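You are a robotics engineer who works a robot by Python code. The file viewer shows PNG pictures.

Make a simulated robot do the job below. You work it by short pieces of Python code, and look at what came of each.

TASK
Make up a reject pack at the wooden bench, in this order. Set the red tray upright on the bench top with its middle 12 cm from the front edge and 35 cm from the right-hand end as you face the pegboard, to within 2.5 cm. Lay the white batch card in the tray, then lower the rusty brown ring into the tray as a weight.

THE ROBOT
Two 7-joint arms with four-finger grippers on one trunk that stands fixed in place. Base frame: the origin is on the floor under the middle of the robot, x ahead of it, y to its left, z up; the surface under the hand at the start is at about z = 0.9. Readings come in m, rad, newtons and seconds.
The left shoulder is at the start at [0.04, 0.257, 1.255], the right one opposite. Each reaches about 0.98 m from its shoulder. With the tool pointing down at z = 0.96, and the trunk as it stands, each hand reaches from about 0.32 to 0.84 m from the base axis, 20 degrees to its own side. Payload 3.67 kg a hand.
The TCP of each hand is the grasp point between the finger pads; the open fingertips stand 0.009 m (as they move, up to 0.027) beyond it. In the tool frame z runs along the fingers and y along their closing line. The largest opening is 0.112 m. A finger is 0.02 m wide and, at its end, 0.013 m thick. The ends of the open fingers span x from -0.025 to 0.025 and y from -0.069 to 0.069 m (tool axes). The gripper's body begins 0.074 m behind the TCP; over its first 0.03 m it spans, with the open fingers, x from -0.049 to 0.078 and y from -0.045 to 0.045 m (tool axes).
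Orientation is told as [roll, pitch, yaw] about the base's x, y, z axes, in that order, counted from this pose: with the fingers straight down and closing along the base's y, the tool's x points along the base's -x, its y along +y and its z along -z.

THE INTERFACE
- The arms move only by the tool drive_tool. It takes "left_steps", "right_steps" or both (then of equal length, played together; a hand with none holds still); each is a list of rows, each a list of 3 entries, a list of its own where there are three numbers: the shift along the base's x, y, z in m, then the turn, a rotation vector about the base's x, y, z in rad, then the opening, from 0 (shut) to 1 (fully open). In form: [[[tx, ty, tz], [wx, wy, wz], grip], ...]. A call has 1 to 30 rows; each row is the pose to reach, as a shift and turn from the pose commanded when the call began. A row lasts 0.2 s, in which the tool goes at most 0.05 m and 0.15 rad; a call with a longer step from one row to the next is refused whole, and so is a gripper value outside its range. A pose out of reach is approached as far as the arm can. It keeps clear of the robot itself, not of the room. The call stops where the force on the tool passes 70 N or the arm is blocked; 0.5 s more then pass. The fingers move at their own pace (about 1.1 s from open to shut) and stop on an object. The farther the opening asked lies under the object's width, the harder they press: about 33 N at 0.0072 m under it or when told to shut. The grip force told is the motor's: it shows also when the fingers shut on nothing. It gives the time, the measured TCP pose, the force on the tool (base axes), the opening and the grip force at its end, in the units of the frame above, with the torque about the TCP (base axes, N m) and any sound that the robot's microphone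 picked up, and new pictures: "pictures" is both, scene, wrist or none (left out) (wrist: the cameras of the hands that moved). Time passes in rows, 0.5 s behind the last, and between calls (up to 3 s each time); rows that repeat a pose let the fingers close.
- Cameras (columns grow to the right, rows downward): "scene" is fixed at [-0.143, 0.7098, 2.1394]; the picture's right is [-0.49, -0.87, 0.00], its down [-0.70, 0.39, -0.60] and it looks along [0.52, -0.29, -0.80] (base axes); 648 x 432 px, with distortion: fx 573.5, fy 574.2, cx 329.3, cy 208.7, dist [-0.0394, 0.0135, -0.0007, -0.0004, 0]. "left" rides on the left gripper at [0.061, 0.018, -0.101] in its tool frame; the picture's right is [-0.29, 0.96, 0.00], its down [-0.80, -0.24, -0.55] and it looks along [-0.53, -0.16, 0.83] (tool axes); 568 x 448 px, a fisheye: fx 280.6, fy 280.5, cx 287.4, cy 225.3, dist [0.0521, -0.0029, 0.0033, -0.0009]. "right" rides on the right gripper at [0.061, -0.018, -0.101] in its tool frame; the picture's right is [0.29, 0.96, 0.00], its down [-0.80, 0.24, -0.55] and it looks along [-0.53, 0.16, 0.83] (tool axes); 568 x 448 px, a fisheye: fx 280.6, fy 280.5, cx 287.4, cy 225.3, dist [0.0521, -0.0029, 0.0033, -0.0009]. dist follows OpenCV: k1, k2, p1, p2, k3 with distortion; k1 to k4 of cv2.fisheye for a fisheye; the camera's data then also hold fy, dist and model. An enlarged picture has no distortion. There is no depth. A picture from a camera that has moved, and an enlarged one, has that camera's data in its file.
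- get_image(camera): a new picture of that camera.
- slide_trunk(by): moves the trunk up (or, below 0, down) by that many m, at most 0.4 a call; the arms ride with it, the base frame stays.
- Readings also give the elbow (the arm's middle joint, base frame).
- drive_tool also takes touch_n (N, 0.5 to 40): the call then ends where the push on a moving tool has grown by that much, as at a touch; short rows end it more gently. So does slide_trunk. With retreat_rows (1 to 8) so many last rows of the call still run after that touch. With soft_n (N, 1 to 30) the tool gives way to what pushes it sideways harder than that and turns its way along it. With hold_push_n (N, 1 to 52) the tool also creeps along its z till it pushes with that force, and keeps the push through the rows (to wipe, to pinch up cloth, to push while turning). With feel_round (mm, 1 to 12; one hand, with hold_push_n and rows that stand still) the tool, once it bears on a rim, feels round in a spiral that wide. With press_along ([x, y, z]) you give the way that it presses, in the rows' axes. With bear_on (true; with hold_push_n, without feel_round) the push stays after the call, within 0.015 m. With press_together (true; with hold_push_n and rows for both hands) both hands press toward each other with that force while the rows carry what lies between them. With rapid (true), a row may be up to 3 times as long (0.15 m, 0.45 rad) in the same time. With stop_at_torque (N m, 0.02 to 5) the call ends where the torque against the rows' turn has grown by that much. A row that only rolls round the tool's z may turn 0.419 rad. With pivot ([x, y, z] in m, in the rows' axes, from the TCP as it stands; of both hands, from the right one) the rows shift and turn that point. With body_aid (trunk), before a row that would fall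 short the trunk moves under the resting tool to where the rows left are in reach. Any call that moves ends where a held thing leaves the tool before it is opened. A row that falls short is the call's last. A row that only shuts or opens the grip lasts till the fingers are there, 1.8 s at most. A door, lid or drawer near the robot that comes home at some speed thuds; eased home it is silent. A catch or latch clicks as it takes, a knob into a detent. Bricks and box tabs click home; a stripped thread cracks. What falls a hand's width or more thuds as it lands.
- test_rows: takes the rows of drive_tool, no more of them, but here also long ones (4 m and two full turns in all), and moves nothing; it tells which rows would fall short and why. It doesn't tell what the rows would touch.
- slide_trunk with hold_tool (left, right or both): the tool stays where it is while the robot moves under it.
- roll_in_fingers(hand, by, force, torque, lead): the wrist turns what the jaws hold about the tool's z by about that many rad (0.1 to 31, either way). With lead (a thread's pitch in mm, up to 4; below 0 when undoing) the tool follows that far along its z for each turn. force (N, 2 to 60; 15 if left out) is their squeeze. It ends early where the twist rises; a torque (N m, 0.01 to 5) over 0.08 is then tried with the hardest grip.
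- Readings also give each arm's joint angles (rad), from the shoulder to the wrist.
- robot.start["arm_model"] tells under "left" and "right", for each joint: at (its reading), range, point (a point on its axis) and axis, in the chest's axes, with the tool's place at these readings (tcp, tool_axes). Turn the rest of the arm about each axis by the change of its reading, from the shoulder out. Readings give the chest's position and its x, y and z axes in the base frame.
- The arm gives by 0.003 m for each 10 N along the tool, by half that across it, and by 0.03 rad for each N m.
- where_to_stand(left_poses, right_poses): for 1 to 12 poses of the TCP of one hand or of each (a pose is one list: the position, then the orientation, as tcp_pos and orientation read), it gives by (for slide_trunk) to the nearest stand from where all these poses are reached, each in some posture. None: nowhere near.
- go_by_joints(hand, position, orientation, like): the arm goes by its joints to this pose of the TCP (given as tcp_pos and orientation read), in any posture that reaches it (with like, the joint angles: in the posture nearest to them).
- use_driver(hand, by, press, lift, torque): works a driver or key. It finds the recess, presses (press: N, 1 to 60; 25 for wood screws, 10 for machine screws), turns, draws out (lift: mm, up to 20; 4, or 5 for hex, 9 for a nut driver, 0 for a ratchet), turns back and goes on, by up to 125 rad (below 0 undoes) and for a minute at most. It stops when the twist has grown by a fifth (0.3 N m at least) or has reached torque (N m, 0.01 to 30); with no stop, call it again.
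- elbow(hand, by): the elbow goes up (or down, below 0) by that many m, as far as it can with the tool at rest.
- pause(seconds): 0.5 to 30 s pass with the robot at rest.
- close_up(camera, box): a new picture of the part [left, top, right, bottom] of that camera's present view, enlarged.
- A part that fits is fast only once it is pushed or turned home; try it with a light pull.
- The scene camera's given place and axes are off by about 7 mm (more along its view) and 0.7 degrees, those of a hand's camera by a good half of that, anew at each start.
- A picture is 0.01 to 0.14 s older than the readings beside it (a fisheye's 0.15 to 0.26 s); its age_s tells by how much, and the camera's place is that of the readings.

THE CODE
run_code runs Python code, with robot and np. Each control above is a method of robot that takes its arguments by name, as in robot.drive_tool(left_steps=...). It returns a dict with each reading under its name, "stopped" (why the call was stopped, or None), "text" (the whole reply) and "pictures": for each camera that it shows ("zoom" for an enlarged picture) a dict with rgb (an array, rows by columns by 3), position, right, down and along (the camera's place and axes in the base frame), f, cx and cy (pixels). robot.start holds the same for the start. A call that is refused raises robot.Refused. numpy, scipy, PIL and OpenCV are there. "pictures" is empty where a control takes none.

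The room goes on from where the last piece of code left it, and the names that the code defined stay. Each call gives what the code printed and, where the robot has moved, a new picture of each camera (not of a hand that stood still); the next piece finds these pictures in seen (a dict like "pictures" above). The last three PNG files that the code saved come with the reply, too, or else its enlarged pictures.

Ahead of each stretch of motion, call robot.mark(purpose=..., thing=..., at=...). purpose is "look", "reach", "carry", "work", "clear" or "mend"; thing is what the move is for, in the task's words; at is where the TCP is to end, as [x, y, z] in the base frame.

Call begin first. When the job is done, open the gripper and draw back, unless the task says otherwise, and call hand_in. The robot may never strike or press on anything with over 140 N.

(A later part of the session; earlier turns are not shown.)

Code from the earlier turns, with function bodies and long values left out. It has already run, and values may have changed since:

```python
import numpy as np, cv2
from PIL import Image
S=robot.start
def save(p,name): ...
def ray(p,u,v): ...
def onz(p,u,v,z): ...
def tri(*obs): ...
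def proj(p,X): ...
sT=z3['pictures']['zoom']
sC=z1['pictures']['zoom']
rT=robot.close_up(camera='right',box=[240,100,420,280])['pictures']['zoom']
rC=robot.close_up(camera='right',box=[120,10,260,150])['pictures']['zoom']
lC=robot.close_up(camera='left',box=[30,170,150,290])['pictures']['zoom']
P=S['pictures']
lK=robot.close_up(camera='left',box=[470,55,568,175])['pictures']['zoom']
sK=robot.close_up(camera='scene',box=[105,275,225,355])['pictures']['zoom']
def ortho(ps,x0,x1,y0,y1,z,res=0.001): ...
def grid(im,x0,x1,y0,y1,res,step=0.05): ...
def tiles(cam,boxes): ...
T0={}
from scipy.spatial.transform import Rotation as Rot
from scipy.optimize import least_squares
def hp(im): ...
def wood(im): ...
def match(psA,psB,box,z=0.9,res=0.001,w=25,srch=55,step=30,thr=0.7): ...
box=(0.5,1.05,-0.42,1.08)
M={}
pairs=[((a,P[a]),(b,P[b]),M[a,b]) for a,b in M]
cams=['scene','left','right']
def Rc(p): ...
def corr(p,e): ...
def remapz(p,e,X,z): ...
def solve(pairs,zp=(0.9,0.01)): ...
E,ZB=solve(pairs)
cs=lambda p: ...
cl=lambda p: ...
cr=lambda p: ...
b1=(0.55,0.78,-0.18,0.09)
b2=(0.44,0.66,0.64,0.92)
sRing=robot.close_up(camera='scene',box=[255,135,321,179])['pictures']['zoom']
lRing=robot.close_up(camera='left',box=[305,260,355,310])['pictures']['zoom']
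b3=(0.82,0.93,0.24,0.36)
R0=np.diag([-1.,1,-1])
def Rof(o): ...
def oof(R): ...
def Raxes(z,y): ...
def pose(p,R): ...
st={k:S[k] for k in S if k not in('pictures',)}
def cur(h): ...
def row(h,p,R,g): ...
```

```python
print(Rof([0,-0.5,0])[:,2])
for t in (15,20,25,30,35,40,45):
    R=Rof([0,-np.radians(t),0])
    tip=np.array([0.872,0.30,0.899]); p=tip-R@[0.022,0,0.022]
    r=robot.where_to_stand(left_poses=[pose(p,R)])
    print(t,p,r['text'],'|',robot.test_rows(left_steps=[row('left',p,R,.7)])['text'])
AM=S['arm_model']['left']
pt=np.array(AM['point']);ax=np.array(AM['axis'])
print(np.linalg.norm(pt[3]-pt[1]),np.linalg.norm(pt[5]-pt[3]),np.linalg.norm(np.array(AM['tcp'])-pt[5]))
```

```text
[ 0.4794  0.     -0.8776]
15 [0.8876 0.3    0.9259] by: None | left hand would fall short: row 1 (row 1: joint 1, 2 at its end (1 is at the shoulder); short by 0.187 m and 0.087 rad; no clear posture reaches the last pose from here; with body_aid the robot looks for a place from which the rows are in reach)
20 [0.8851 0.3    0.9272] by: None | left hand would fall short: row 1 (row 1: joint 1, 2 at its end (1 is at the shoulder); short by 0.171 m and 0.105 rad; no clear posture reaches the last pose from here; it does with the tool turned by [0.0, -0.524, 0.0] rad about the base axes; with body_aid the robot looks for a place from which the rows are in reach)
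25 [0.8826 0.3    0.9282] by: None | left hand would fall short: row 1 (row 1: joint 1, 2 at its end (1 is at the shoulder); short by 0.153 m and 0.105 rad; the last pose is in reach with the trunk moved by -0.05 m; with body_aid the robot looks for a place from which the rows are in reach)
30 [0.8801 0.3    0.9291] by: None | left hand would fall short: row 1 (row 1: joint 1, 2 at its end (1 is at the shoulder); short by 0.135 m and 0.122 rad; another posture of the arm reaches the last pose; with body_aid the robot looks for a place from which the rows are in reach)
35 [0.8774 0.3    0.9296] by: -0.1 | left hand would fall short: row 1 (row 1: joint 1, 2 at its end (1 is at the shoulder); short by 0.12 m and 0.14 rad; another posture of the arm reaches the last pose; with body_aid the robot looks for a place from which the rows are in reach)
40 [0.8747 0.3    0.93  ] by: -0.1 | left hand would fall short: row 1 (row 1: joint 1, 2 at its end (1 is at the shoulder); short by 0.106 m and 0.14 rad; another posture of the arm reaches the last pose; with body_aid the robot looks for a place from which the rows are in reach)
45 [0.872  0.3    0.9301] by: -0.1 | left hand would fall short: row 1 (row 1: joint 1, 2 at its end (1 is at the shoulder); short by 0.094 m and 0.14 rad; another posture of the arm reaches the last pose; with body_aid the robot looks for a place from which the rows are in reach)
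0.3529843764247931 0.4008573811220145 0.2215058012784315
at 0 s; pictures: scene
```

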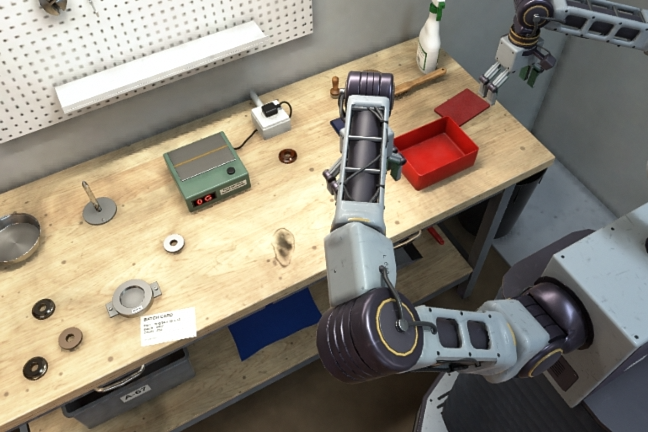

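```python
CH=np.array(S['chest position']);CA=np.array(S['chest axes']).T
def fk(h,q,dz=0.):
    m=S['arm_model'][h];R=np.eye(3);t=np.zeros(3);pts=[]
    for i in range(7):
        p=np.array(m['point'][i]);a=np.array(m['axis'][i]);a=a/np.linalg.norm(a)
        pts.append(R@p+t)
        Ri=Rot.from_rotvec(a*(q[i]-m['at'][i])).as_matrix()
        t=R@(p-Ri@p)+t;R=R@Ri
    w=lambda x:CA@x+CH+[0,0,dz]
    return w(R@np.array(m['tcp'])+t),CA@R@np.array(m['tool_axes']).T,np.array([w(x) for x in pts])
print(fk('left',AM['at'])[:2])
RG=np.array(AM['range'])
def ik(h,p,R,q0,dz=0.,wq=0.002,elb=None):
    def f(q):
        a,b,pts=fk(h,q,dz)
        r=[a-p,0.3*Rot.from_matrix(b@R.T).as_rotvec(),wq*(q-q0)]
        if elb is not None: r.append([0.03*(pts[3][2]-elb)])
        return np.concatenate(r)
    s=least_squares(f,np.clip(q0,RG[:,0]+.03,RG[:,1]-.03),bounds=(RG[:,0]+.02,RG[:,1]-.02))
    return s.x,np.linalg.norm(s.fun[:6]),fk(h,s.x,dz)[2][3]
rng=np.random.default_rng(0)
for sgn in (1,-1):
    R=Raxes([1,0,0],[0,0,sgn]);sol=[]
    for i in range(25):
        q,e,el=ik('left',np.array([0.43,0.74,0.93]),R,rng.uniform(RG[:,0],RG[:,1]),wq=1e-5)
        if e<2e-3: sol.append(np.r_[q,el])
    print(sgn);print(np.round(np.array(sorted(sol,key=lambda s:(s[5]>0,s[2]))),2))
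```

```text
(array([0.4325, 0.3275, 1.2832]), array([[-1.    , -0.0001,  0.0032],
       [-0.0001,  1.    ,  0.    ],
       [-0.0032,  0.    , -1.    ]]))
1
[[ 1.09  1.72 -2.09  1.45 -1.8  -1.03  1.87  0.01  0.61  1.25]
 [ 0.8   0.19  1.85  1.45  0.7  -1.81  2.98  0.28  0.35  1.01]
 [ 1.66  0.76  2.5   1.45 -0.67 -1.82  2.13  0.28  0.51  1.25]
 [ 1.66  0.76  2.5   1.45 -0.68 -1.82  2.13  0.28  0.51  1.25]
 [ 1.76  1.87 -2.55  1.45  1.07  0.87 -1.2  -0.04  0.6   1.21]
 [ 2.43  2.38 -2.5   1.45 -0.16  0.62 -0.49 -0.1   0.51  1.06]
 [ 1.51  1.79 -2.41  1.45  1.21  0.95 -1.24 -0.01  0.6   1.23]
 [-0.88  0.92  0.57  1.45  0.29  0.64 -0.78 -0.09  0.55  1.11]
 [-0.52  0.59  0.76  1.45 -0.66  0.71 -0.19 -0.08  0.47  1.  ]
 [-0.09  0.28  1.09  1.45 -1.41  1.08  0.1   0.03  0.38  0.93]
 [ 0.09  0.21  1.24  1.45 -1.62  1.25  0.11  0.08  0.36  0.92]
 [ 0.96  0.25  1.99  1.45 -2.66  1.89 -0.29  0.31  0.37  1.05]
 [ 1.08  0.31  2.09  1.45 -2.84  1.94 -0.4   0.32  0.39  1.09]
 [ 2.87  1.41  2.2   1.45  1.57  1.21 -1.3   0.07  0.61  1.28]
 [ 2.84  1.4   2.22  1.45  1.58  1.22 -1.3   0.07  0.61  1.28]
 [ 1.46  0.57  2.37  1.45  2.81  1.93 -0.81  0.32  0.47  1.2 ]]
-1
[[ 2.48  2.43 -2.47  1.45  2.84 -0.64 -0.4  -0.09  0.5   1.04]
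 [ 1.5   1.78 -2.4   1.45 -1.92 -0.96 -1.25 -0.01  0.6   1.24]
 [ 2.61  2.55 -2.39  1.45  2.51 -0.7  -0.2  -0.08  0.47  1.  ]
 [ 2.61  2.55 -2.39  1.45  2.51 -0.7  -0.2  -0.08  0.47  1.  ]
 [ 1.36  1.75 -2.3   1.45 -1.87 -0.99 -1.26 -0.    0.61  1.24]
 [ 1.26  1.74 -2.22  1.45 -1.84 -1.01 -1.27  0.    0.61  1.25]
 [ 0.45  1.7  -1.55  1.45 -1.69 -1.11 -1.29  0.04  0.61  1.27]
 [-0.91  0.95  0.56  1.45 -2.78 -0.64 -0.82 -0.09  0.55  1.12]
 [-0.9   0.94  0.56  1.45 -2.79 -0.64 -0.82 -0.09  0.55  1.11]
 [-0.44  0.52  0.82  1.45  2.3  -0.77 -0.09 -0.06  0.45  0.98]
 [ 0.28  0.16  1.4   1.45  1.31 -1.42  0.08  0.14  0.34  0.93]
 [ 2.75  1.39  2.29  1.45 -1.54 -1.23 -1.3   0.08  0.61  1.28]
 [ 2.33  2.29 -2.54  1.45  0.11  0.62  2.48 -0.1   0.53  1.09]
 [ 1.06  1.72 -2.07  1.45  1.34  1.04  1.87  0.01  0.61  1.25]
 [ 0.88  1.71 -1.92  1.45  1.38  1.06  1.86  0.02  0.61  1.26]
 [ 0.82  1.71 -1.86  1.45  1.39  1.07  1.86  0.02  0.61  1.26]
 [-0.2   1.73 -1.    1.45  1.56  1.2   1.85  0.06  0.61  1.28]
 [-1.13  1.13  0.53  1.45  0.8   0.75  2.07 -0.07  0.58  1.17]
 [-0.8   0.84  0.6   1.45  0.07  0.62  2.5  -0.1   0.53  1.08]
 [ 1.44  0.56  2.36  1.45  2.84  1.93  2.36  0.32  0.46  1.2 ]
 [ 2.62  1.36  2.38  1.45  1.64  1.27  1.85  0.09  0.61  1.29]
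 [ 2.59  1.36  2.4   1.45  1.65  1.27  1.85  0.09  0.6   1.29]]
at 0 s; pictures: none, as the robot has not moved
```

```python
from scipy.spatial.transform import Slerp
from scipy.ndimage import gaussian_filter1d
cmd={h:[*cur(h),1.0] for h in('left','right')}
def upd(r,show=True):
    for k in r:
        if k!='pictures': st[k]=r[k]
    if show: print(r['text'])
    return r
def plan(h,wps,v=0.042,w=0.125,blend=0.8,nmin=2):
    p0,Rr,g0=cmd[h]
    Ps=[p0]+[np.array(a[0],float) for a in wps];Rs=[Rr]+[a[1] for a in wps];Gs=[g0]+[a[2] for a in wps]
    T=[0]
    for i in range(len(wps)):
        T.append(T[-1]+max(np.linalg.norm(Ps[i+1]-Ps[i])/v,Rot.from_matrix(Rs[i+1]@Rs[i].T).magnitude()/w,1e-3))
    T=np.array(T);N=600;t=np.linspace(0,T[-1],N)
    Pd=np.stack([np.interp(t,T,np.array(Ps)[:,k]) for k in range(3)],1)
    Q=Slerp(T,Rot.from_matrix(Rs))(t).as_quat()
    for i in range(1,N):
        if Q[i]@Q[i-1]<0:Q[i]*=-1
    D=np.c_[Pd,Q]
    sg=min(blend/T[-1]*N,N/4)
    if len(wps)>1 and sg>0:
        D=gaussian_filter1d(np.vstack([2*D[0]-D[:0:-1],D,2*D[-1]-D[-2::-1]]),sg,axis=0)[N-1:2*N-1]
    n=nmin
    while True:
        sp=np.minimum(1,np.minimum(np.arange(1,n+1)-0.3,np.arange(n,0,-1)-0.5)/2.5)
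        if sp.sum()>=T[-1]:break
        n+=1
    ts=np.cumsum(sp)/sp.sum()*T[-1];rows=[]
    for s in ts:
        d=np.array([np.interp(s,t,D[:,k]) for k in range(7)])
        rows.append([[float(x) for x in d[:3]-p0],[float(x) for x in Rot.from_matrix(Rot.from_quat(d[3:]).as_matrix()@Rr.T).as_rotvec()],float(np.clip(np.interp(s,T,Gs),0,1))])
    return rows
def go(h,wps,v=0.042,w=0.125,blend=0.8,nmin=2,show=True,**kw):
    rows=plan(h,wps,v,w,blend,nmin)
    r=robot.drive_tool(**{h+'_steps':rows},**kw);upd(r,False)
    if r['stopped']: cmd[h]=[*cur(h),wps[-1][2]]
    else: cmd[h]=[np.array(wps[-1][0],float),wps[-1][1],wps[-1][2]]
    if show: rep(h,r,len(rows))
    return r
def rep(h,r,n=0):
    print(n,'rows; stopped:',r['stopped'],{k[len(h)+1:]:r[k] for k in r if k.startswith(h)},'chest',r.get('chest position'),[l for l in r['text'].split('\n') if not l.startswith(('left_','right_','chest','trunk travel'))])
def grip(h,g,**kw):
    r=robot.drive_tool(**{h+'_steps':[[[0,0,0],[0,0,0],float(g)]]},**kw);upd(r,False);cmd[h][2]=g;rep(h,r,1);return r
robot.mark(purpose='reach',thing='red tray',at=[0.6585,-0.1448,0.962])
r=go('right',[([0.6585,-0.1448,1.05],R0,0.3),([0.6585,-0.1448,0.962],R0,0.3)])
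```

```text
9 rows; stopped: None {'tcp_pos': [0.6604, -0.1427, 0.9611], 'orientation': [-0.003, 0.0, 0.002], 'wrist_force': [-1.7, 0.8, -0.4], 'ft_torque': [0.07, 0.01, 0.21], 'grip_width': 0.0338, 'gripper_force': 0.2, 'joint angles': [1.569, 0.529, -1.737, 1.339, -1.538, 1.407, -2.334], 'elbow': [0.3608, -0.4099, 1.2488], "joints allow a turn about the tool's z of": [5.236, -0.524]} chest [0.0059, 0.0011, 1.2544] ['time: 2.2', "right joints allow a turn about the tool's z of: [5.236, -0.524]"]
at 2 s; pictures: scene, right
```

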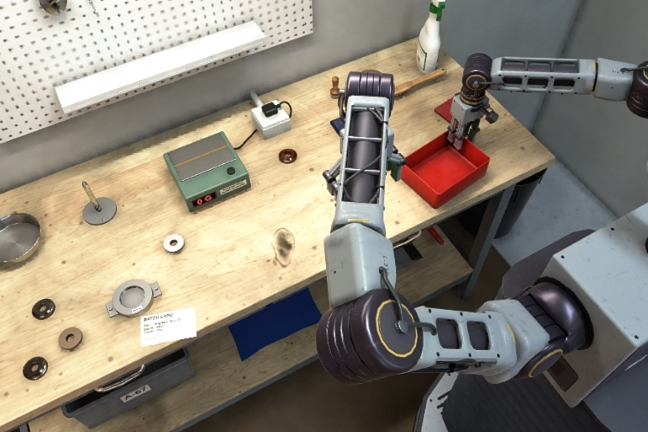

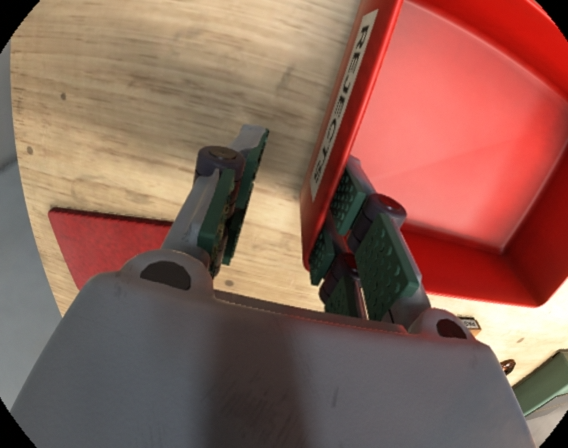

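```python
s1=robot.close_up(camera='scene',box=[380,110,530,215])['pictures']['zoom']; save(s1,'z1.png')
g=robot.get_image(camera='right'); print(g['text']); r1=g['pictures']['right']; save(r1,'z2.png')
b1=(0.48,0.80,-0.22,0.12)
Image.fromarray(grid(ortho([cs(s1)],*b1,0.967,0.0005),*b1,0.0005,0.02)).save('z3.png')
cmd_save=cmd['right']
cmd['right']=[np.array(S['right_tcp_pos']),R0,1.0]
for x in plan('right',[([0.6585,-0.1448,1.05],R0,0.3),([0.6585,-0.1448,0.962],R0,0.3)]): print(np.array(x[0])+cmd['right'][0],x[2])
cmd['right']=cmd_save
```

```text
taken
[ 0.5628 -0.1425  1.2065] 0.9579327915132378
[ 0.5777 -0.1429  1.1822] 0.8557695709025298
[ 0.5995 -0.1434  1.1465] 0.7055295405926651
[ 0.6213 -0.1439  1.1107] 0.5552895102828004
[ 0.6414 -0.1444  1.0745] 0.4050494799729357
[ 0.6543 -0.1447  1.0362] 0.3
[ 0.6581 -0.1448  0.9954] 0.3
[ 0.6585 -0.1448  0.9704] 0.3
[ 0.6585 -0.1448  0.962 ] 0.3
at 3 s; pictures: z1.png, z2.png, z3.png
```

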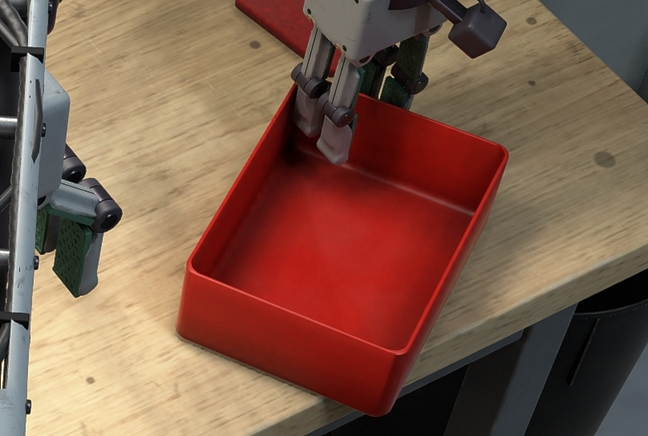

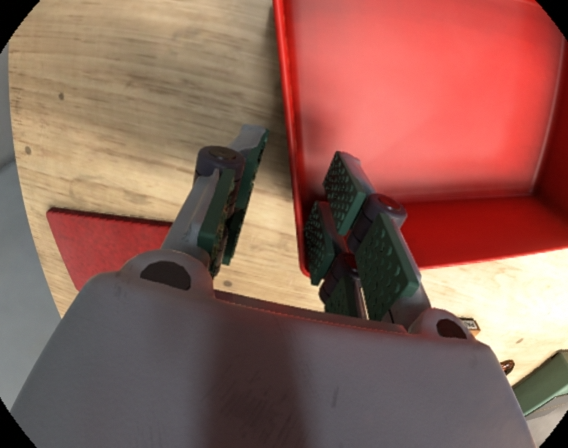

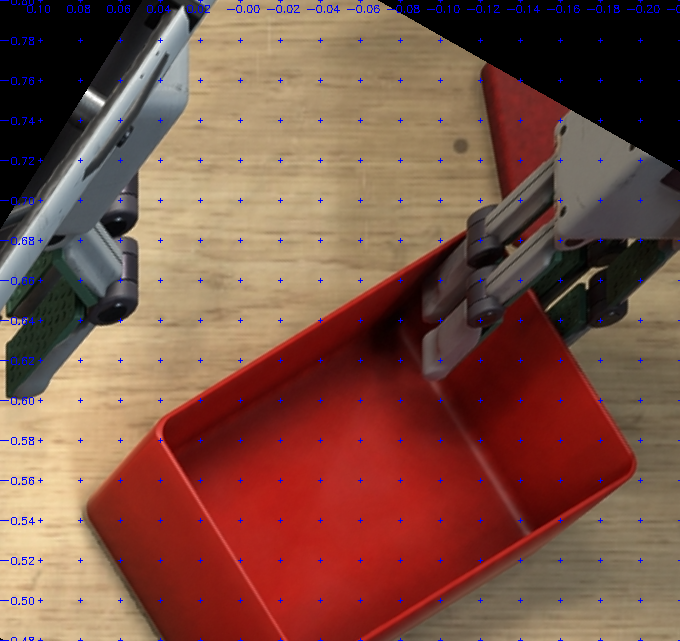

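```python
print({k:(v.get('age_s'),v['position']) for k,v in seen.items()})
old=dict(seen)
g=robot.close_up(camera='scene',box=[380,120,530,235]);print(g['text']); s2=g['pictures']['zoom']; save(s2,'z1.png')
r2=robot.get_image(camera='right')['pictures']['right']
b1=(0.42,0.78,-0.24,0.12)
Image.fromarray(np.hstack([grid(ortho([cs(s2)],*b1,0.967,0.0005),*b1,0.0005,0.02),grid(ortho([cr(r2)],*b1,0.967,0.0005),*b1,0.0005,0.02)])).save('z2.png')
if 'right' in old: Image.fromarray(np.hstack([grid(ortho([cs(old['scene'])],*b1,0.967,0.0005),*b1,0.0005,0.02),grid(ortho([cr(old['right'])],*b1,0.967,0.0005),*b1,0.0005,0.02)])).save('z3.png')
print(r['text'])
```

```text
{'scene': (0.029, array([-0.143 ,  0.7098,  2.1394])), 'right': (0.188, array([ 0.5973, -0.1616,  1.0623])), 'left': (0.198, array([0.3744, 0.3478, 1.3802]))}
3.78 times; it has an f, cx and cy of its own
time: 2.2
left_tcp_pos: [0.4366, 0.3298, 1.2797]
left_orientation: [-0.002, 0.001, 0.0]
left_wrist_force: [-0.5, 0.2, 0.1]
left_ft_torque: [-0.02, -0.01, -0.02]
left_grip_width: 0.1119
left_gripper_force: 0.1
left_joint angles: [-0.091, 2.192, 0.476, 1.977, 2.274, -1.607, 0.604]
left_elbow: [0.0866, 0.5363, 1.4703]
right_tcp_pos: [0.6604, -0.1427, 0.9611]
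right_orientation: [-0.003, 0.0, 0.002]
right_wrist_force: [-1.7, 0.8, -0.4]
right_ft_torque: [0.07, 0.01, 0.21]
right_grip_width: 0.0338
right_gripper_force: 0.2
right_joint angles: [1.569, 0.529, -1.737, 1.339, -1.538, 1.407, -2.334]
right_elbow: [0.3608, -0.4099, 1.2488]
right joints allow a turn about the tool's z of: [5.236, -0.524]
trunk travel left (down, up): [-0.376, 0.138]
chest position: [0.0059, 0.0011, 1.2544]
chest axes: [[1.0, 0.0, -0.004], [0.0, 1.0, -0.0009], [0.004, 0.0009, 1.0]]
at 3 s; pictures: z1.png, z2.png, z3.png
```

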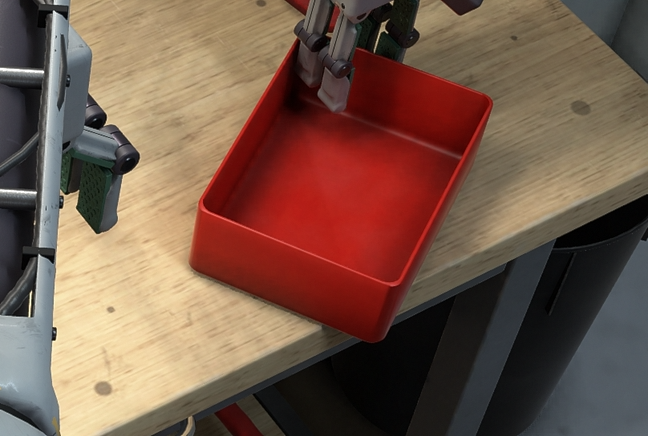

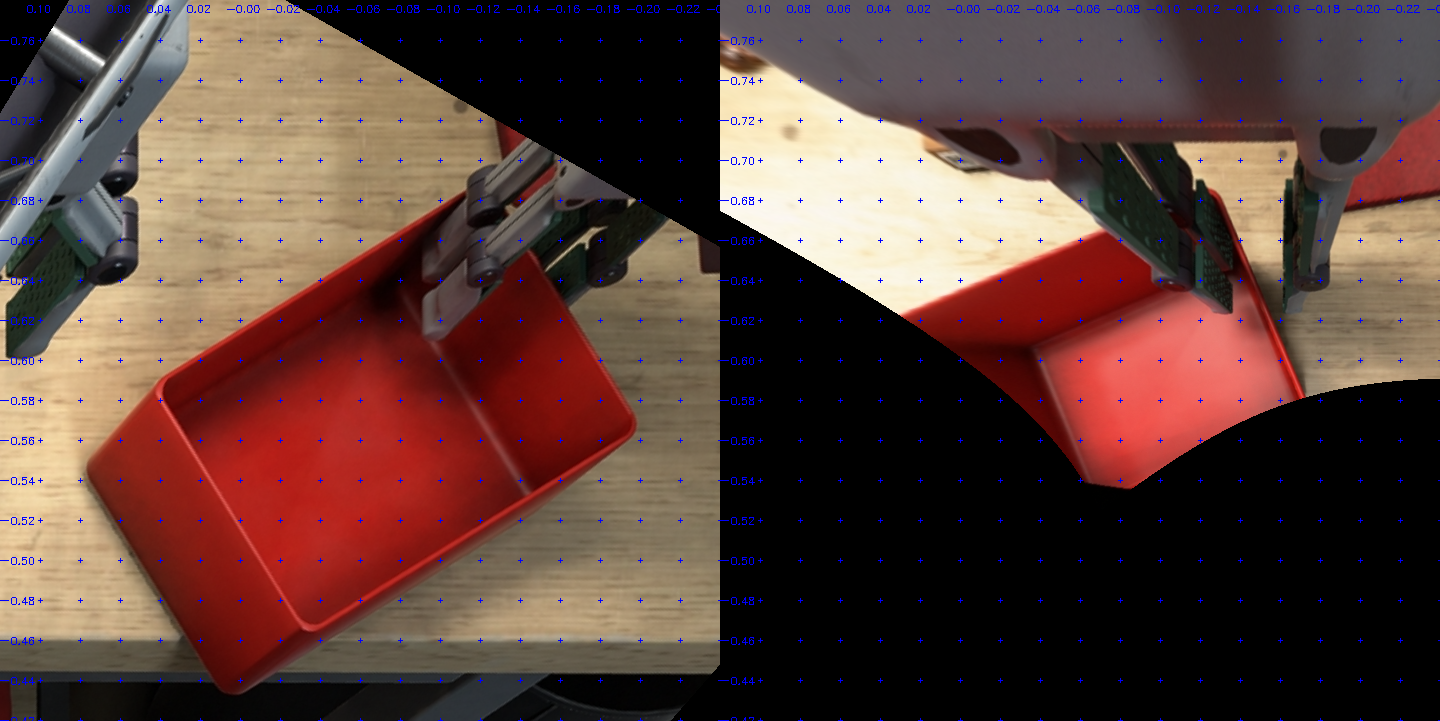

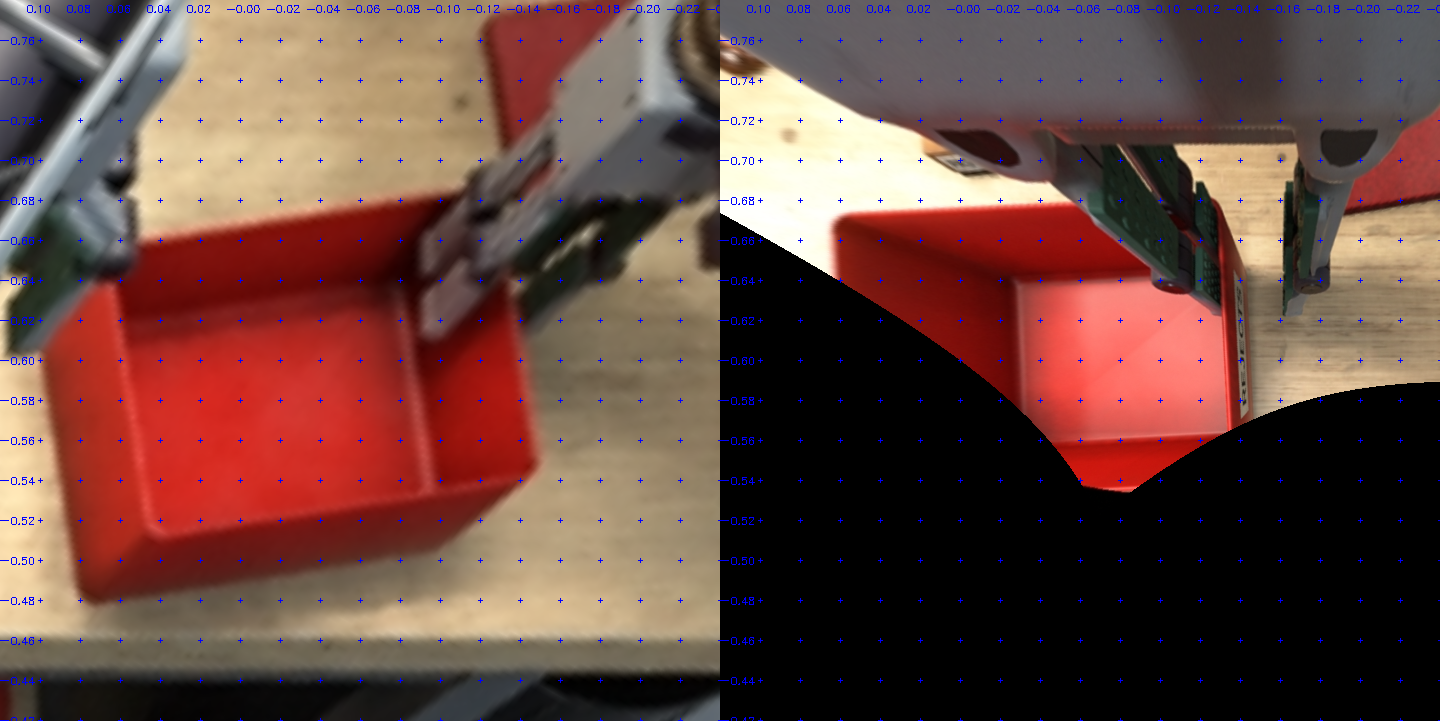

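```python
robot.mark(purpose='mend',thing='red tray',at=[0.6585,-0.1448,0.962])
r=upd(robot.pause(seconds=0.5),False);rep('right',r)
s2=robot.close_up(camera='scene',box=[380,120,530,235])['pictures']['zoom']; save(s2,'z1.png')
r2=robot.get_image(camera='right')['pictures']['right']
Image.fromarray(np.hstack([grid(ortho([cs(s2)],*b1,0.967,0.0005),*b1,0.0005,0.02),grid(ortho([cr(r2)],*b1,0.967,0.0005),*b1,0.0005,0.02)])).save('z2.png')
```

```text
0 rows; stopped: None {'tcp_pos': [0.6599, -0.143, 0.9616], 'orientation': [-0.002, 0.0, 0.0], 'wrist_force': [-0.1, 0.7, 0.6], 'mean force': [-0.77, -0.22, 0.85], 'ft_torque': [-0.01, -0.01, 0.06], 'grip_width': 0.0338, 'gripper_force': 0.5, 'joint angles': [1.569, 0.529, -1.737, 1.339, -1.538, 1.407, -2.335], 'elbow': [0.3615, -0.406, 1.2494]} chest [0.0065, 0.001, 1.2544] ['time: 3.0']
at 3 s; pictures: scene, z1.png, z2.png
```

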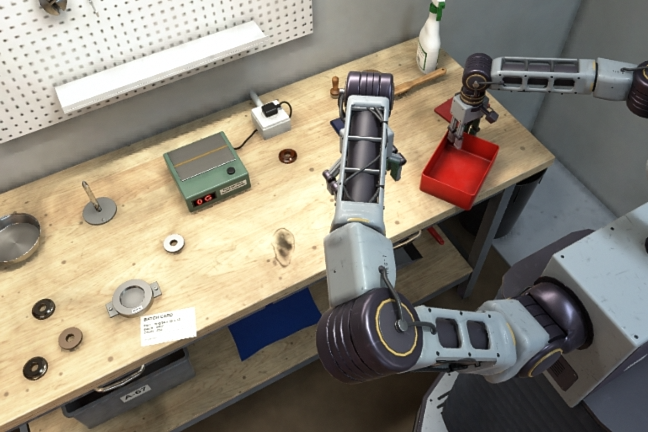

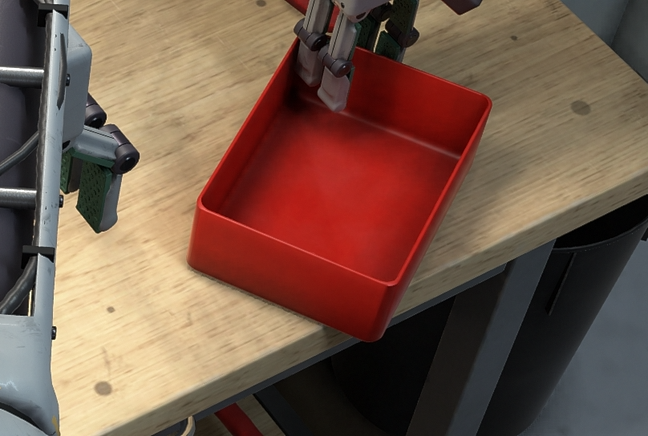

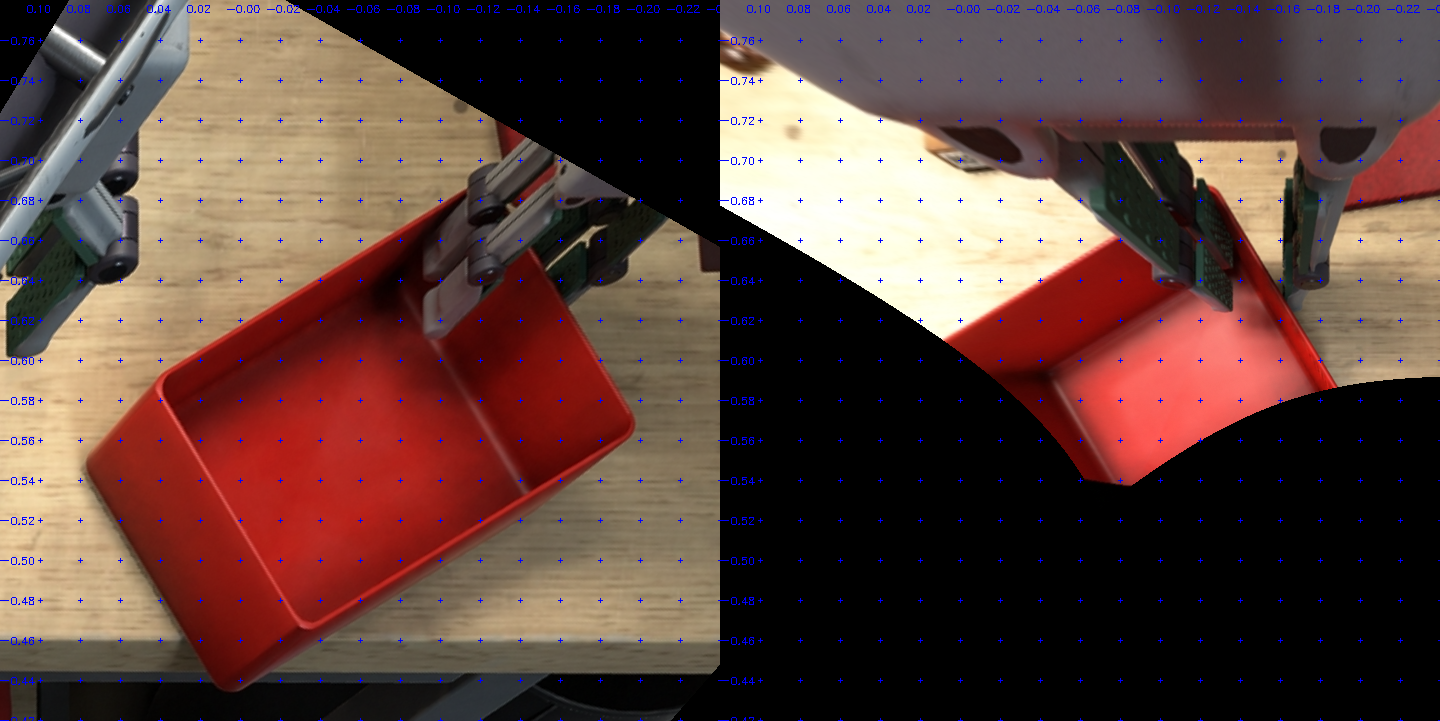

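```python
cmd['right'][0]=np.array([0.6597,-0.1434,0.9615])
Rg=Rof([0,0,np.radians(31)]);pg=[0.6272,-0.1618,0.9615]
t=robot.test_rows(right_steps=plan('right',[(pg,Rg,0.3)]))['text'];print(t)
if t.startswith('every'):
    robot.mark(purpose='reach',thing='red tray',at=pg)
    r=go('right',[(pg,Rg,0.3)])
    if not r['stopped']: r=grip('right',0)
    s2=robot.close_up(camera='scene',box=[380,120,530,235])['pictures']['zoom']
    r2=robot.get_image(camera='right')['pictures']['right']
    Image.fromarray(np.hstack([grid(ortho([cs(s2)],*b1,0.967,0.0005),*b1,0.0005,0.02),grid(ortho([cr(r2)],*b1,0.967,0.0005),*b1,0.0005,0.02)])).save('z2.png')
```

```text
every row is in reach
7 rows; stopped: None {'tcp_pos': [0.625, -0.1652, 0.963], 'orientation': [0.001, 0.004, 0.542], 'wrist_force': [-0.9, -0.4, 0.0], 'ft_torque': [0.01, -0.01, 0.02], 'grip_width': 0.0338, 'gripper_force': 0.1, 'joint angles': [1.576, 0.653, -1.733, 1.517, -1.56, 1.412, -2.817], 'elbow': [0.3393, -0.4441, 1.2518], "joints allow a turn about the tool's z of": [5.76, -0.175]} chest [0.0063, 0.0008, 1.2544] ['time: 5.5', "right joints allow a turn about the tool's z of: [5.76, -0.175]"]
1 rows; stopped: None {'tcp_pos': [0.6254, -0.1652, 0.9633], 'orientation': [0.003, -0.002, 0.541], 'wrist_force': [0.9, -0.4, 0.8], 'mean force': [-0.09, -0.03, 0.72], 'ft_torque': [0.01, 0.0, -0.02], 'grip_width': 0.0031, 'gripper_force': 30.1, 'joint angles': [1.574, 0.654, -1.731, 1.518, -1.56, 1.408, -2.819], 'elbow': [0.3373, -0.4451, 1.2493], "joints allow a turn about the tool's z of": [5.76, -0.175]} chest [0.0063, 0.0009, 1.2544] ['time: 6.2', "right joints allow a turn about the tool's z of: [5.76, -0.175]"]
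at 6 s; pictures: scene, right, z2.png
```

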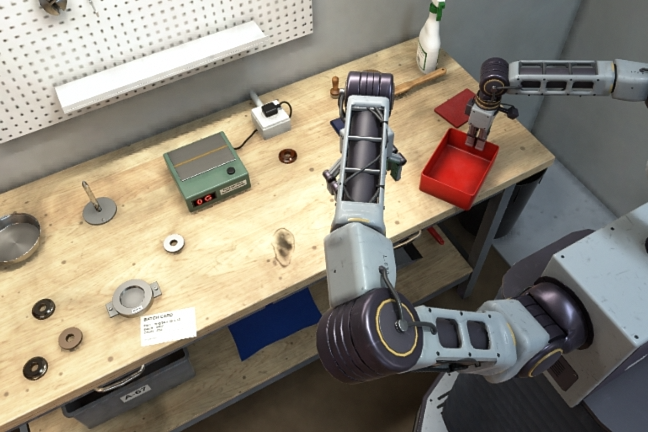

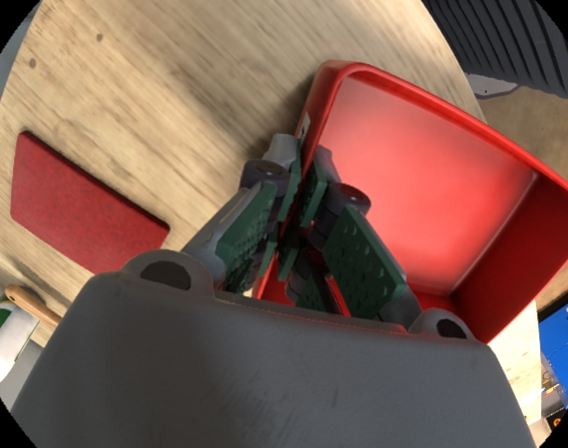

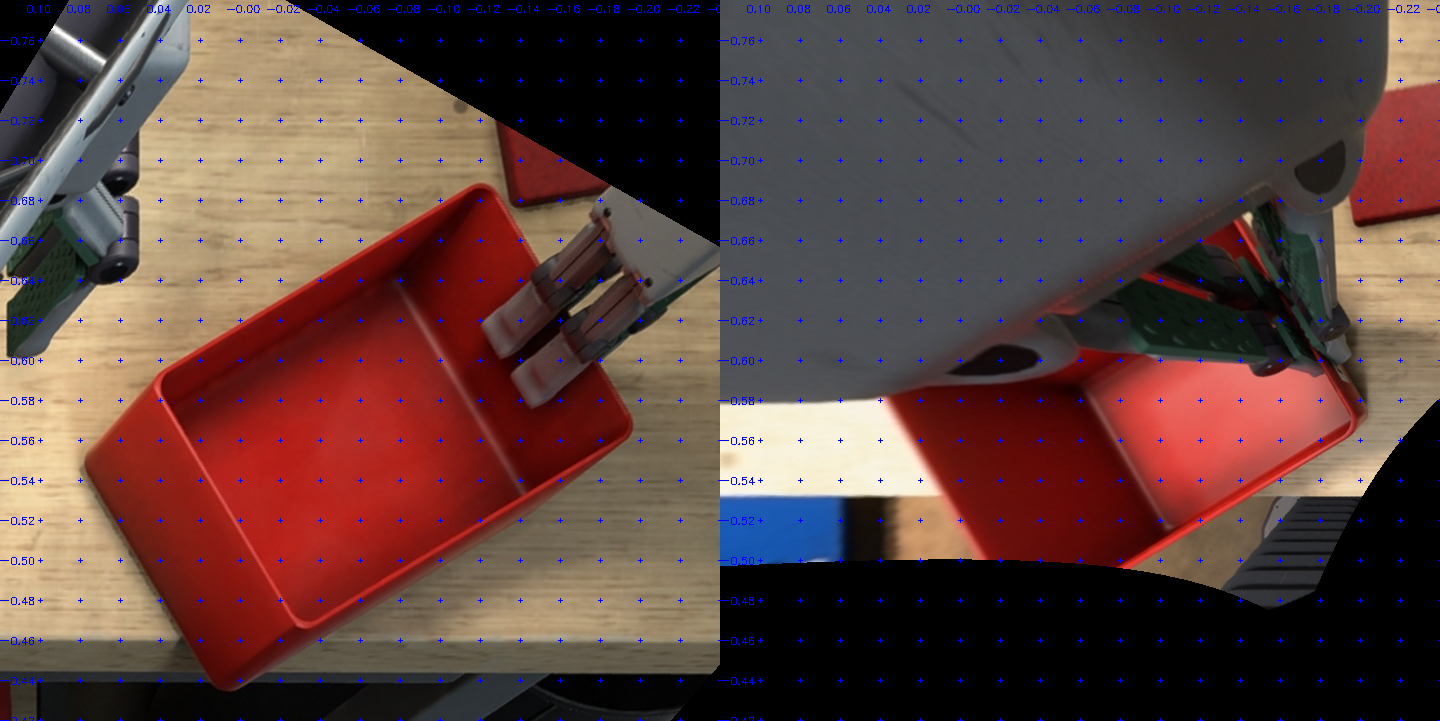

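```python
pt_=np.array([0.6150,-0.1138,0.9615])
robot.mark(purpose='carry',thing='red tray',at=pt_.tolist())
Re=Rof([0,0,np.radians(0.5)])
r=go('right',[(np.array(pg)+[0,0,0.025],Rg,0),(pt_+[0,0,0.025],Re,0),(pt_+[0,0,0.008],Re,0)],v=0.02,w=0.1,blend=0.5)
if not r['stopped']:
    r=go('right',[(pt_+[0,0,-0.004],Re,0)],v=0.005,touch_n=4)
s2=robot.close_up(camera='scene',box=[360,110,510,225])['pictures']['zoom']
r2=robot.get_image(camera='right')['pictures']['right']
Image.fromarray(np.hstack([grid(ortho([cs(s2)],*b1,0.967,0.0005),*b1,0.0005,0.02),grid(ortho([cr(r2)],*b1,0.967,0.0005),*b1,0.0005,0.02)])).save('z2.png')
```

```text
10 rows; stopped: None {'tcp_pos': [0.6126, -0.1153, 0.971], 'orientation': [-0.004, 0.0, 0.008], 'wrist_force': [0.4, -0.1, -1.3], 'ft_torque': [-0.13, 0.02, 0.0], 'grip_width': 0.0031, 'gripper_force': 29.9, 'joint angles': [1.595, 0.571, -1.742, 1.531, -1.548, 1.414, -2.192], 'elbow': [0.3538, -0.4192, 1.2567], "joints allow a turn about the tool's z of": [5.236, -0.698]} chest [0.0058, 0.0013, 1.2539] ['time: 8.5', "right joints allow a turn about the tool's z of: [5.236, -0.698]"]
5 rows; stopped: stopped in row 5 (right hand): the force on the tool changed by as much as was asked; the commanded pose now lies on the row's line, as far along as the tool got {'tcp_pos': [0.6127, -0.1163, 0.9637], 'orientation': [0.002, -0.001, 0.008], 'wrist_force': [-0.8, 0.4, -1.1], 'ft_torque': [0.0, 0.02, -0.01], 'grip_width': 0.0031, 'gripper_force': 29.6, 'joint angles': [1.585, 0.574, -1.744, 1.531, -1.555, 1.4, -2.194], 'elbow': [0.352, -0.4217, 1.2523], "joints allow a turn about the tool's z of": [5.236, -0.698]} chest [0.0058, 0.0013, 1.2539] ['time: 10.0', "right joints allow a turn about the tool's z of: [5.236, -0.698]", "stopped in row 5 (right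 hand): the force on the tool changed by as much as was asked; the commanded pose now lies on the row's line, as far along as the tool got"]
at 10 s; pictures: scene, right, z2.png
```

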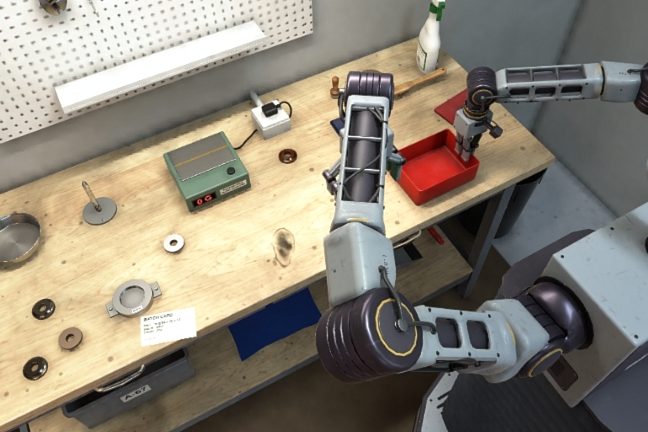

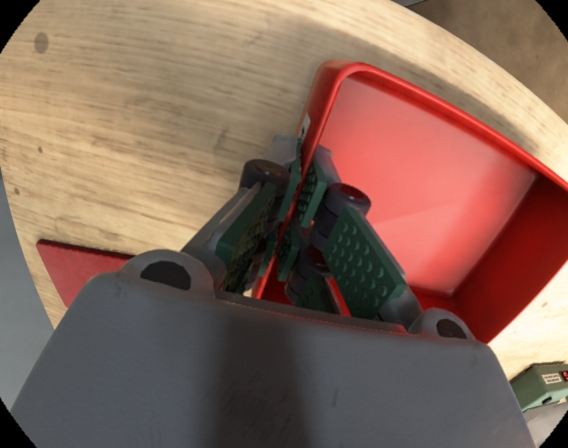

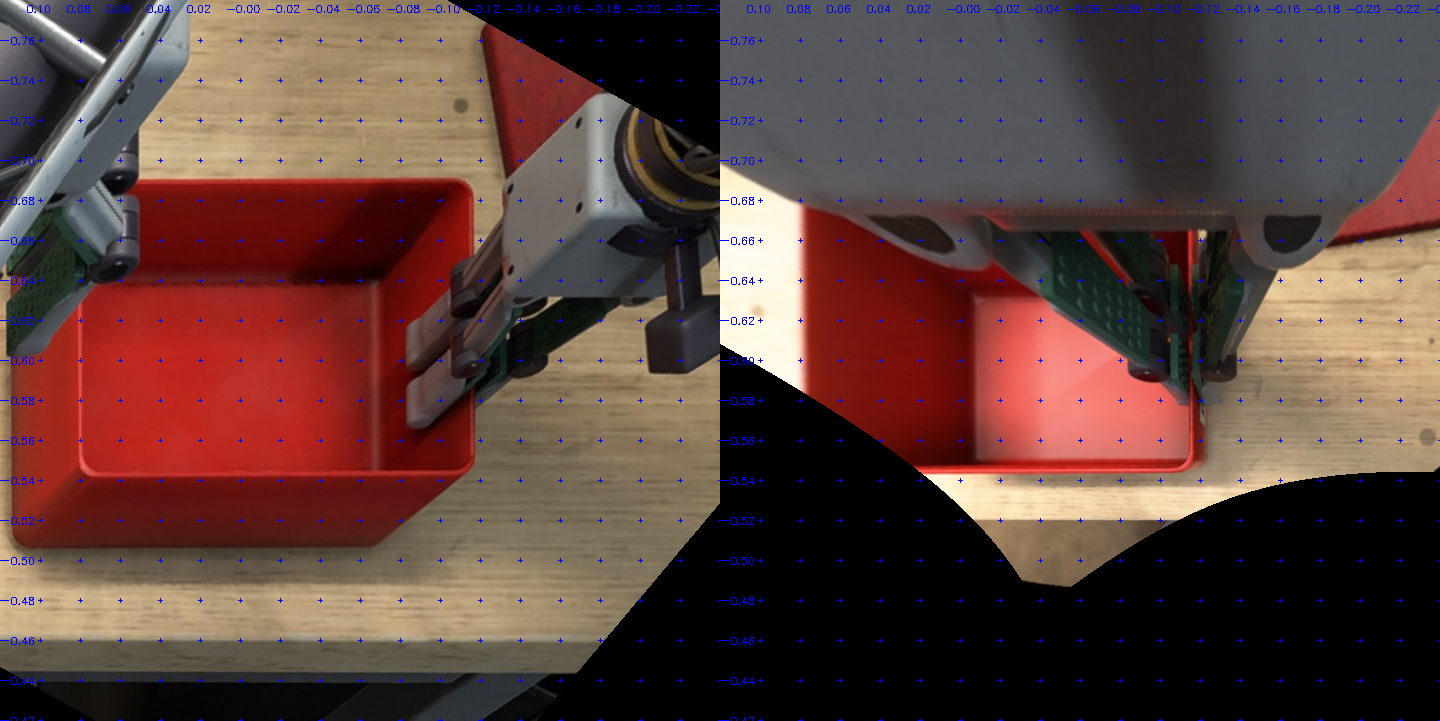

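```python
park=[0.53,-0.32,1.17]
robot.mark(purpose='clear',thing='red tray',at=park)
grip('right',0.3)
p=cmd['right'][0]
r=go('right',[(p+[0,0,0.085],Re,0.3),(park,R0,1.0)])
r3=robot.get_image(camera='right')['pictures']['right']
print(st['left_joint angles'],st['left_tcp_pos'])
```

```text
1 rows; stopped: None {'tcp_pos': [0.6115, -0.1158, 0.9629], 'orientation': [0.002, -0.001, 0.008], 'wrist_force': [0.1, 0.3, -0.5], 'mean force': [0.14, -0.37, -0.32], 'ft_torque': [0.0, 0.01, 0.02], 'grip_width': 0.0341, 'gripper_force': 0.1, 'joint angles': [1.583, 0.574, -1.744, 1.531, -1.555, 1.401, -2.196], 'elbow': [0.352, -0.4217, 1.2523], "joints allow a turn about the tool's z of": [5.236, -0.698]} chest [0.0055, 0.0014, 1.2539] ['time: 10.8', "right joints allow a turn about the tool's z of: [5.236, -0.698]"]
11 rows; stopped: None {'tcp_pos': [0.5317, -0.3183, 1.1705], 'orientation': [-0.004, 0.0, 0.003], 'wrist_force': [0.4, 0.4, -0.3], 'ft_torque': [0.0, -0.03, -0.01], 'grip_width': 0.112, 'gripper_force': 0.1, 'joint angles': [1.854, 1.115, -1.576, 1.838, -1.388, 1.775, -2.4], 'elbow': [0.218, -0.558, 1.3047], "joints allow a turn about the tool's z of": [5.411, -0.524]} chest [0.0036, 0.0001, 1.2548] ['time: 13.5', "right joints allow a turn about the tool's z of: [5.411, -0.524]"]
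[-0.096, 2.194, 0.478, 1.976, 2.274, -1.604, 0.602] [0.4367, 0.3279, 1.279]
at 13 s; pictures: scene, right
```

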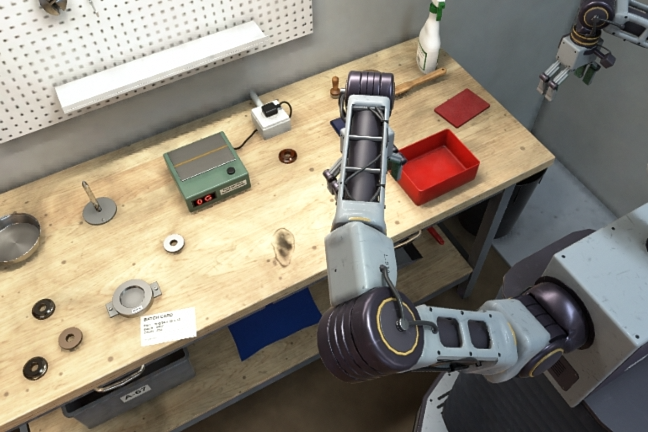

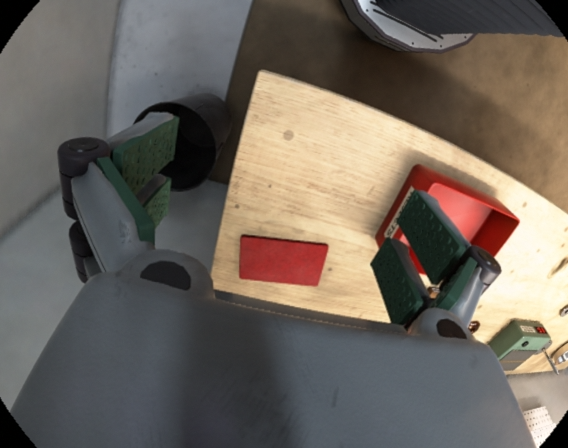

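```python
q0=np.array(st['left_joint angles'])
Rk=Raxes([1,0,0],[0,0,-1]);pre=np.array([0.39,0.745,0.95])
print(oof(Rk),Rof(oof(Rk)))
for el in (1.0,1.05,1.1):
    q1,e,eb=ik('left',pre,Rk,np.array([-0.44,0.52,0.82,1.45,2.3,-0.77,-0.09]),elb=el);print(el,q1,e,eb)
q1,e,eb=ik('left',pre,Rk,np.array([-0.44,0.52,0.82,1.45,2.3,-0.77,-0.09]),elb=1.0)
for s in np.linspace(0,1,9):
    a,b,pts=fk('left',q0+s*(q1-q0));print(round(s,2),a,b[:,2],pts[3])
th=np.radians(52)
Rl=Rot.from_rotvec([0,th,0]).as_matrix()@Rot.from_rotvec([0,0,np.radians(17.5)]).as_matrix()@Rk
chain=[([0.47,0.745,0.9],Rk),([0.5,0.72,1.0],Rk),([0.58,-0.06,1.08],Rl),([0.6,-0.06,0.98],Rl),([0.55,-0.06,1.08],Rl)]
q=q1.copy();pp,RR=pre,Rk
for p,R in chain:
    sl=Slerp([0,1],Rot.from_matrix([RR,R]))
    for s in np.linspace(0.2,1,5):
        q,e,eb=ik('left',np.array(pp)*(1-s)+s*np.array(p),sl(s).as_matrix(),q)
        print(np.round(q,2),round(e,4),eb)
    pp,RR=p,R;print()
for yaw in (0,np.pi):
    R=Rof([0,-np.radians(25),0])@Rot.from_rotvec([0,0,yaw]).as_matrix();qq=q.copy()
    sl=Slerp([0,1],Rot.from_matrix([RR,R]))
    for s in np.linspace(0.2,1,5):
        qq,e,eb=ik('left',np.array(pp)*(1-s)+s*np.array([0.878,0.3,0.93]),sl(s).as_matrix(),qq,dz=-0.1*s)
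        print(yaw,np.round(qq,2),round(e,4),eb)
```

```text
[-1.5708  0.      1.5708] [[-0. -0.  1.]
 [-1.  0. -0.]
 [ 0. -1. -0.]]
1.0 [-0.5664  0.512   0.8866  1.5196  2.3734 -0.7783 -0.0803] 2.9454084848523566e-06 [-0.0997  0.4507  0.9962]
1.05 [-0.6931  0.6059  0.8195  1.5196  2.6344 -0.7027 -0.2311] 1.5782202429044375e-05 [-0.1181  0.4763  1.0294]
1.1 [-0.7839  0.6768  0.7783  1.5196  2.8423 -0.6673 -0.3621] 3.964382969106225e-05 [-0.1262  0.4945  1.0552]
0.0 [0.4329 0.3275 1.2821] [ 0.0015  0.     -1.    ] [0.0903 0.5333 1.4689]
0.12 [0.4651 0.3318 1.2777] [ 0.0985 -0.2926 -0.9512] [0.0925 0.572  1.4053]
0.25 [0.4953 0.3531 1.275 ] [ 0.2159 -0.5371 -0.8155] [0.086  0.5973 1.3359]
0.38 [0.5209 0.3941 1.2666] [ 0.3585 -0.6984 -0.6195] [0.0704 0.6082 1.2643]
0.5 [0.5375 0.4541 1.2452] [ 0.522  -0.7533 -0.4002] [0.0464 0.6042 1.1943]
0.62 [0.5389 0.5287 1.2043] [ 0.6923 -0.694  -0.1978] [0.0151 0.5854 1.1296]
0.75 [0.5185 0.6096 1.1405] [ 0.8467 -0.5299 -0.0489] [-0.0214  0.5525  1.0733]
0.88 [0.4702 0.6859 1.0541] [ 0.958  -0.2861  0.0205] [-0.0607  0.507   1.0283]
1.0 [0.39  0.745 0.95 ] [ 1. -0. -0.] [-0.0997  0.4507  0.9962]
[-0.52  0.52  0.85  1.48  2.37 -0.77 -0.1 ] 0.0 [-0.0862  0.4538  0.9916]
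[-0.47  0.54  0.82  1.44  2.36 -0.76 -0.12] 0.0 [-0.072   0.4566  0.9873]
[-0.43  0.55  0.78  1.4   2.35 -0.76 -0.14] 0.0 [-0.0572  0.459   0.9833]
[-0.37  0.56  0.75  1.35  2.35 -0.76 -0.16] 0.0 [-0.0417  0.461   0.9797]
[-0.32  0.56  0.71  1.3   2.34 -0.76 -0.19] 0.0 [-0.0255  0.4626  0.9765]

[-0.35  0.58  0.71  1.36  2.33 -0.72 -0.14] 0.0 [-0.0321  0.4665  0.9811]
[-0.37  0.6   0.71  1.41  2.33 -0.67 -0.09] 0.0 [-0.038   0.4715  0.9867]
[-0.4   0.62  0.71  1.47  2.32 -0.63 -0.04] 0.0 [-0.0431  0.4775  0.9932]
[-0.43  0.64  0.71  1.52  2.31 -0.59  0.01] 0.0 [-0.0476  0.4845  1.0008]
[-0.45  0.67  0.72  1.56  2.31 -0.55  0.06] 0.0 [-0.0514  0.4925  1.0095]

[-0.33  0.29  0.68  2.08  1.08 -0.67  0.96] 0.0001 [-0.042   0.3775  0.9343]
[-0.19 -0.03  0.39  2.37  0.31 -1.    1.27] 0.0 [0.0035 0.26   0.9044]
[-0.07 -0.24 -0.08  2.39 -0.38 -1.27  1.47] 0.0 [0.0477 0.1709 0.913 ]
[ 0.13 -0.38 -0.44  2.13 -0.8  -1.57  1.69] 0.0 [0.1114 0.1144 0.9401]
[ 0.57 -0.38 -0.67  1.64 -0.63 -1.96  2.09] 0.0 [0.2353 0.1072 1.0015]

[ 0.55 -0.36 -0.68  1.63 -0.62 -1.93  2.12] 0.0 [0.2311 0.113  0.9949]
[ 0.53 -0.35 -0.69  1.61 -0.62 -1.89  2.14] 0.0 [0.2261 0.1176 0.9889]
[ 0.51 -0.33 -0.69  1.59 -0.61 -1.85  2.16] 0.0 [0.2214 0.1218 0.9836]
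[ 0.49 -0.32 -0.69  1.57 -0.61 -1.81  2.18] 0.0 [0.217  0.1255 0.9789]
[ 0.47 -0.31 -0.69  1.54 -0.6  -1.77  2.21] 0.0 [0.2131 0.129  0.9749]

[ 0.48 -0.32 -0.7   1.58 -0.61 -1.82  2.18] 0.0 [0.2137 0.1264 0.9765]
[ 0.49 -0.33 -0.71  1.62 -0.62 -1.87  2.16] 0.0 [0.2151 0.1233 0.9788]
[ 0.5  -0.34 -0.71  1.66 -0.63 -1.92  2.14] 0.0 [0.2172 0.1197 0.9819]
[ 0.51 -0.35 -0.72  1.69 -0.64 -1.97  2.12] 0.0 [0.2202 0.1159 0.9858]
[ 0.5  -0.38 -0.71  1.73 -0.69 -1.99  2.07] 0.0034 [0.2152 0.1062 0.9878]

0 [ 0.57 -0.22 -0.56  1.76 -0.45 -1.89  1.7 ] 0.0 [0.2466 0.1621 0.9645]
0 [ 0.65 -0.07 -0.43  1.68 -0.19 -1.79  1.34] 0.0 [0.2764 0.2174 0.9554]
0 [ 0.77  0.05 -0.33  1.49  0.04 -1.67  0.95] 0.0 [0.3074 0.2654 0.9641]
0 [ 0.94  0.14 -0.29  1.16  0.22 -1.55  0.53] 0.0 [0.3419 0.2975 0.9955]
0 [ 1.29  0.13 -0.29  0.48  0.31 -1.31  0.01] 0.0001 [0.3856 0.2944 1.0892]
3.141592653589793 [ 0.55 -0.38 -0.47  1.68 -0.63 -1.91  2.22] 0.0 [0.2331 0.1139 0.976 ]
3.141592653589793 [ 0.65 -0.36 -0.22  1.56 -0.56 -1.82  2.37] 0.0 [0.2632 0.1255 0.9745]
3.141592653589793 [ 0.8  -0.32  0.02  1.37 -0.47 -1.72  2.55] 0.0 [0.3031 0.148  0.9855]
3.141592653589793 [ 0.99 -0.22  0.22  1.07 -0.38 -1.58  2.76] 0.0 [0.3467 0.187  1.0132]
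3.141592653589793 [ 1.31 -0.05  0.45  0.48 -0.39 -1.31  2.98] 0.0001 [0.3882 0.2519 1.092 ]
at 13 s; pictures: none, as the robot has not moved
```

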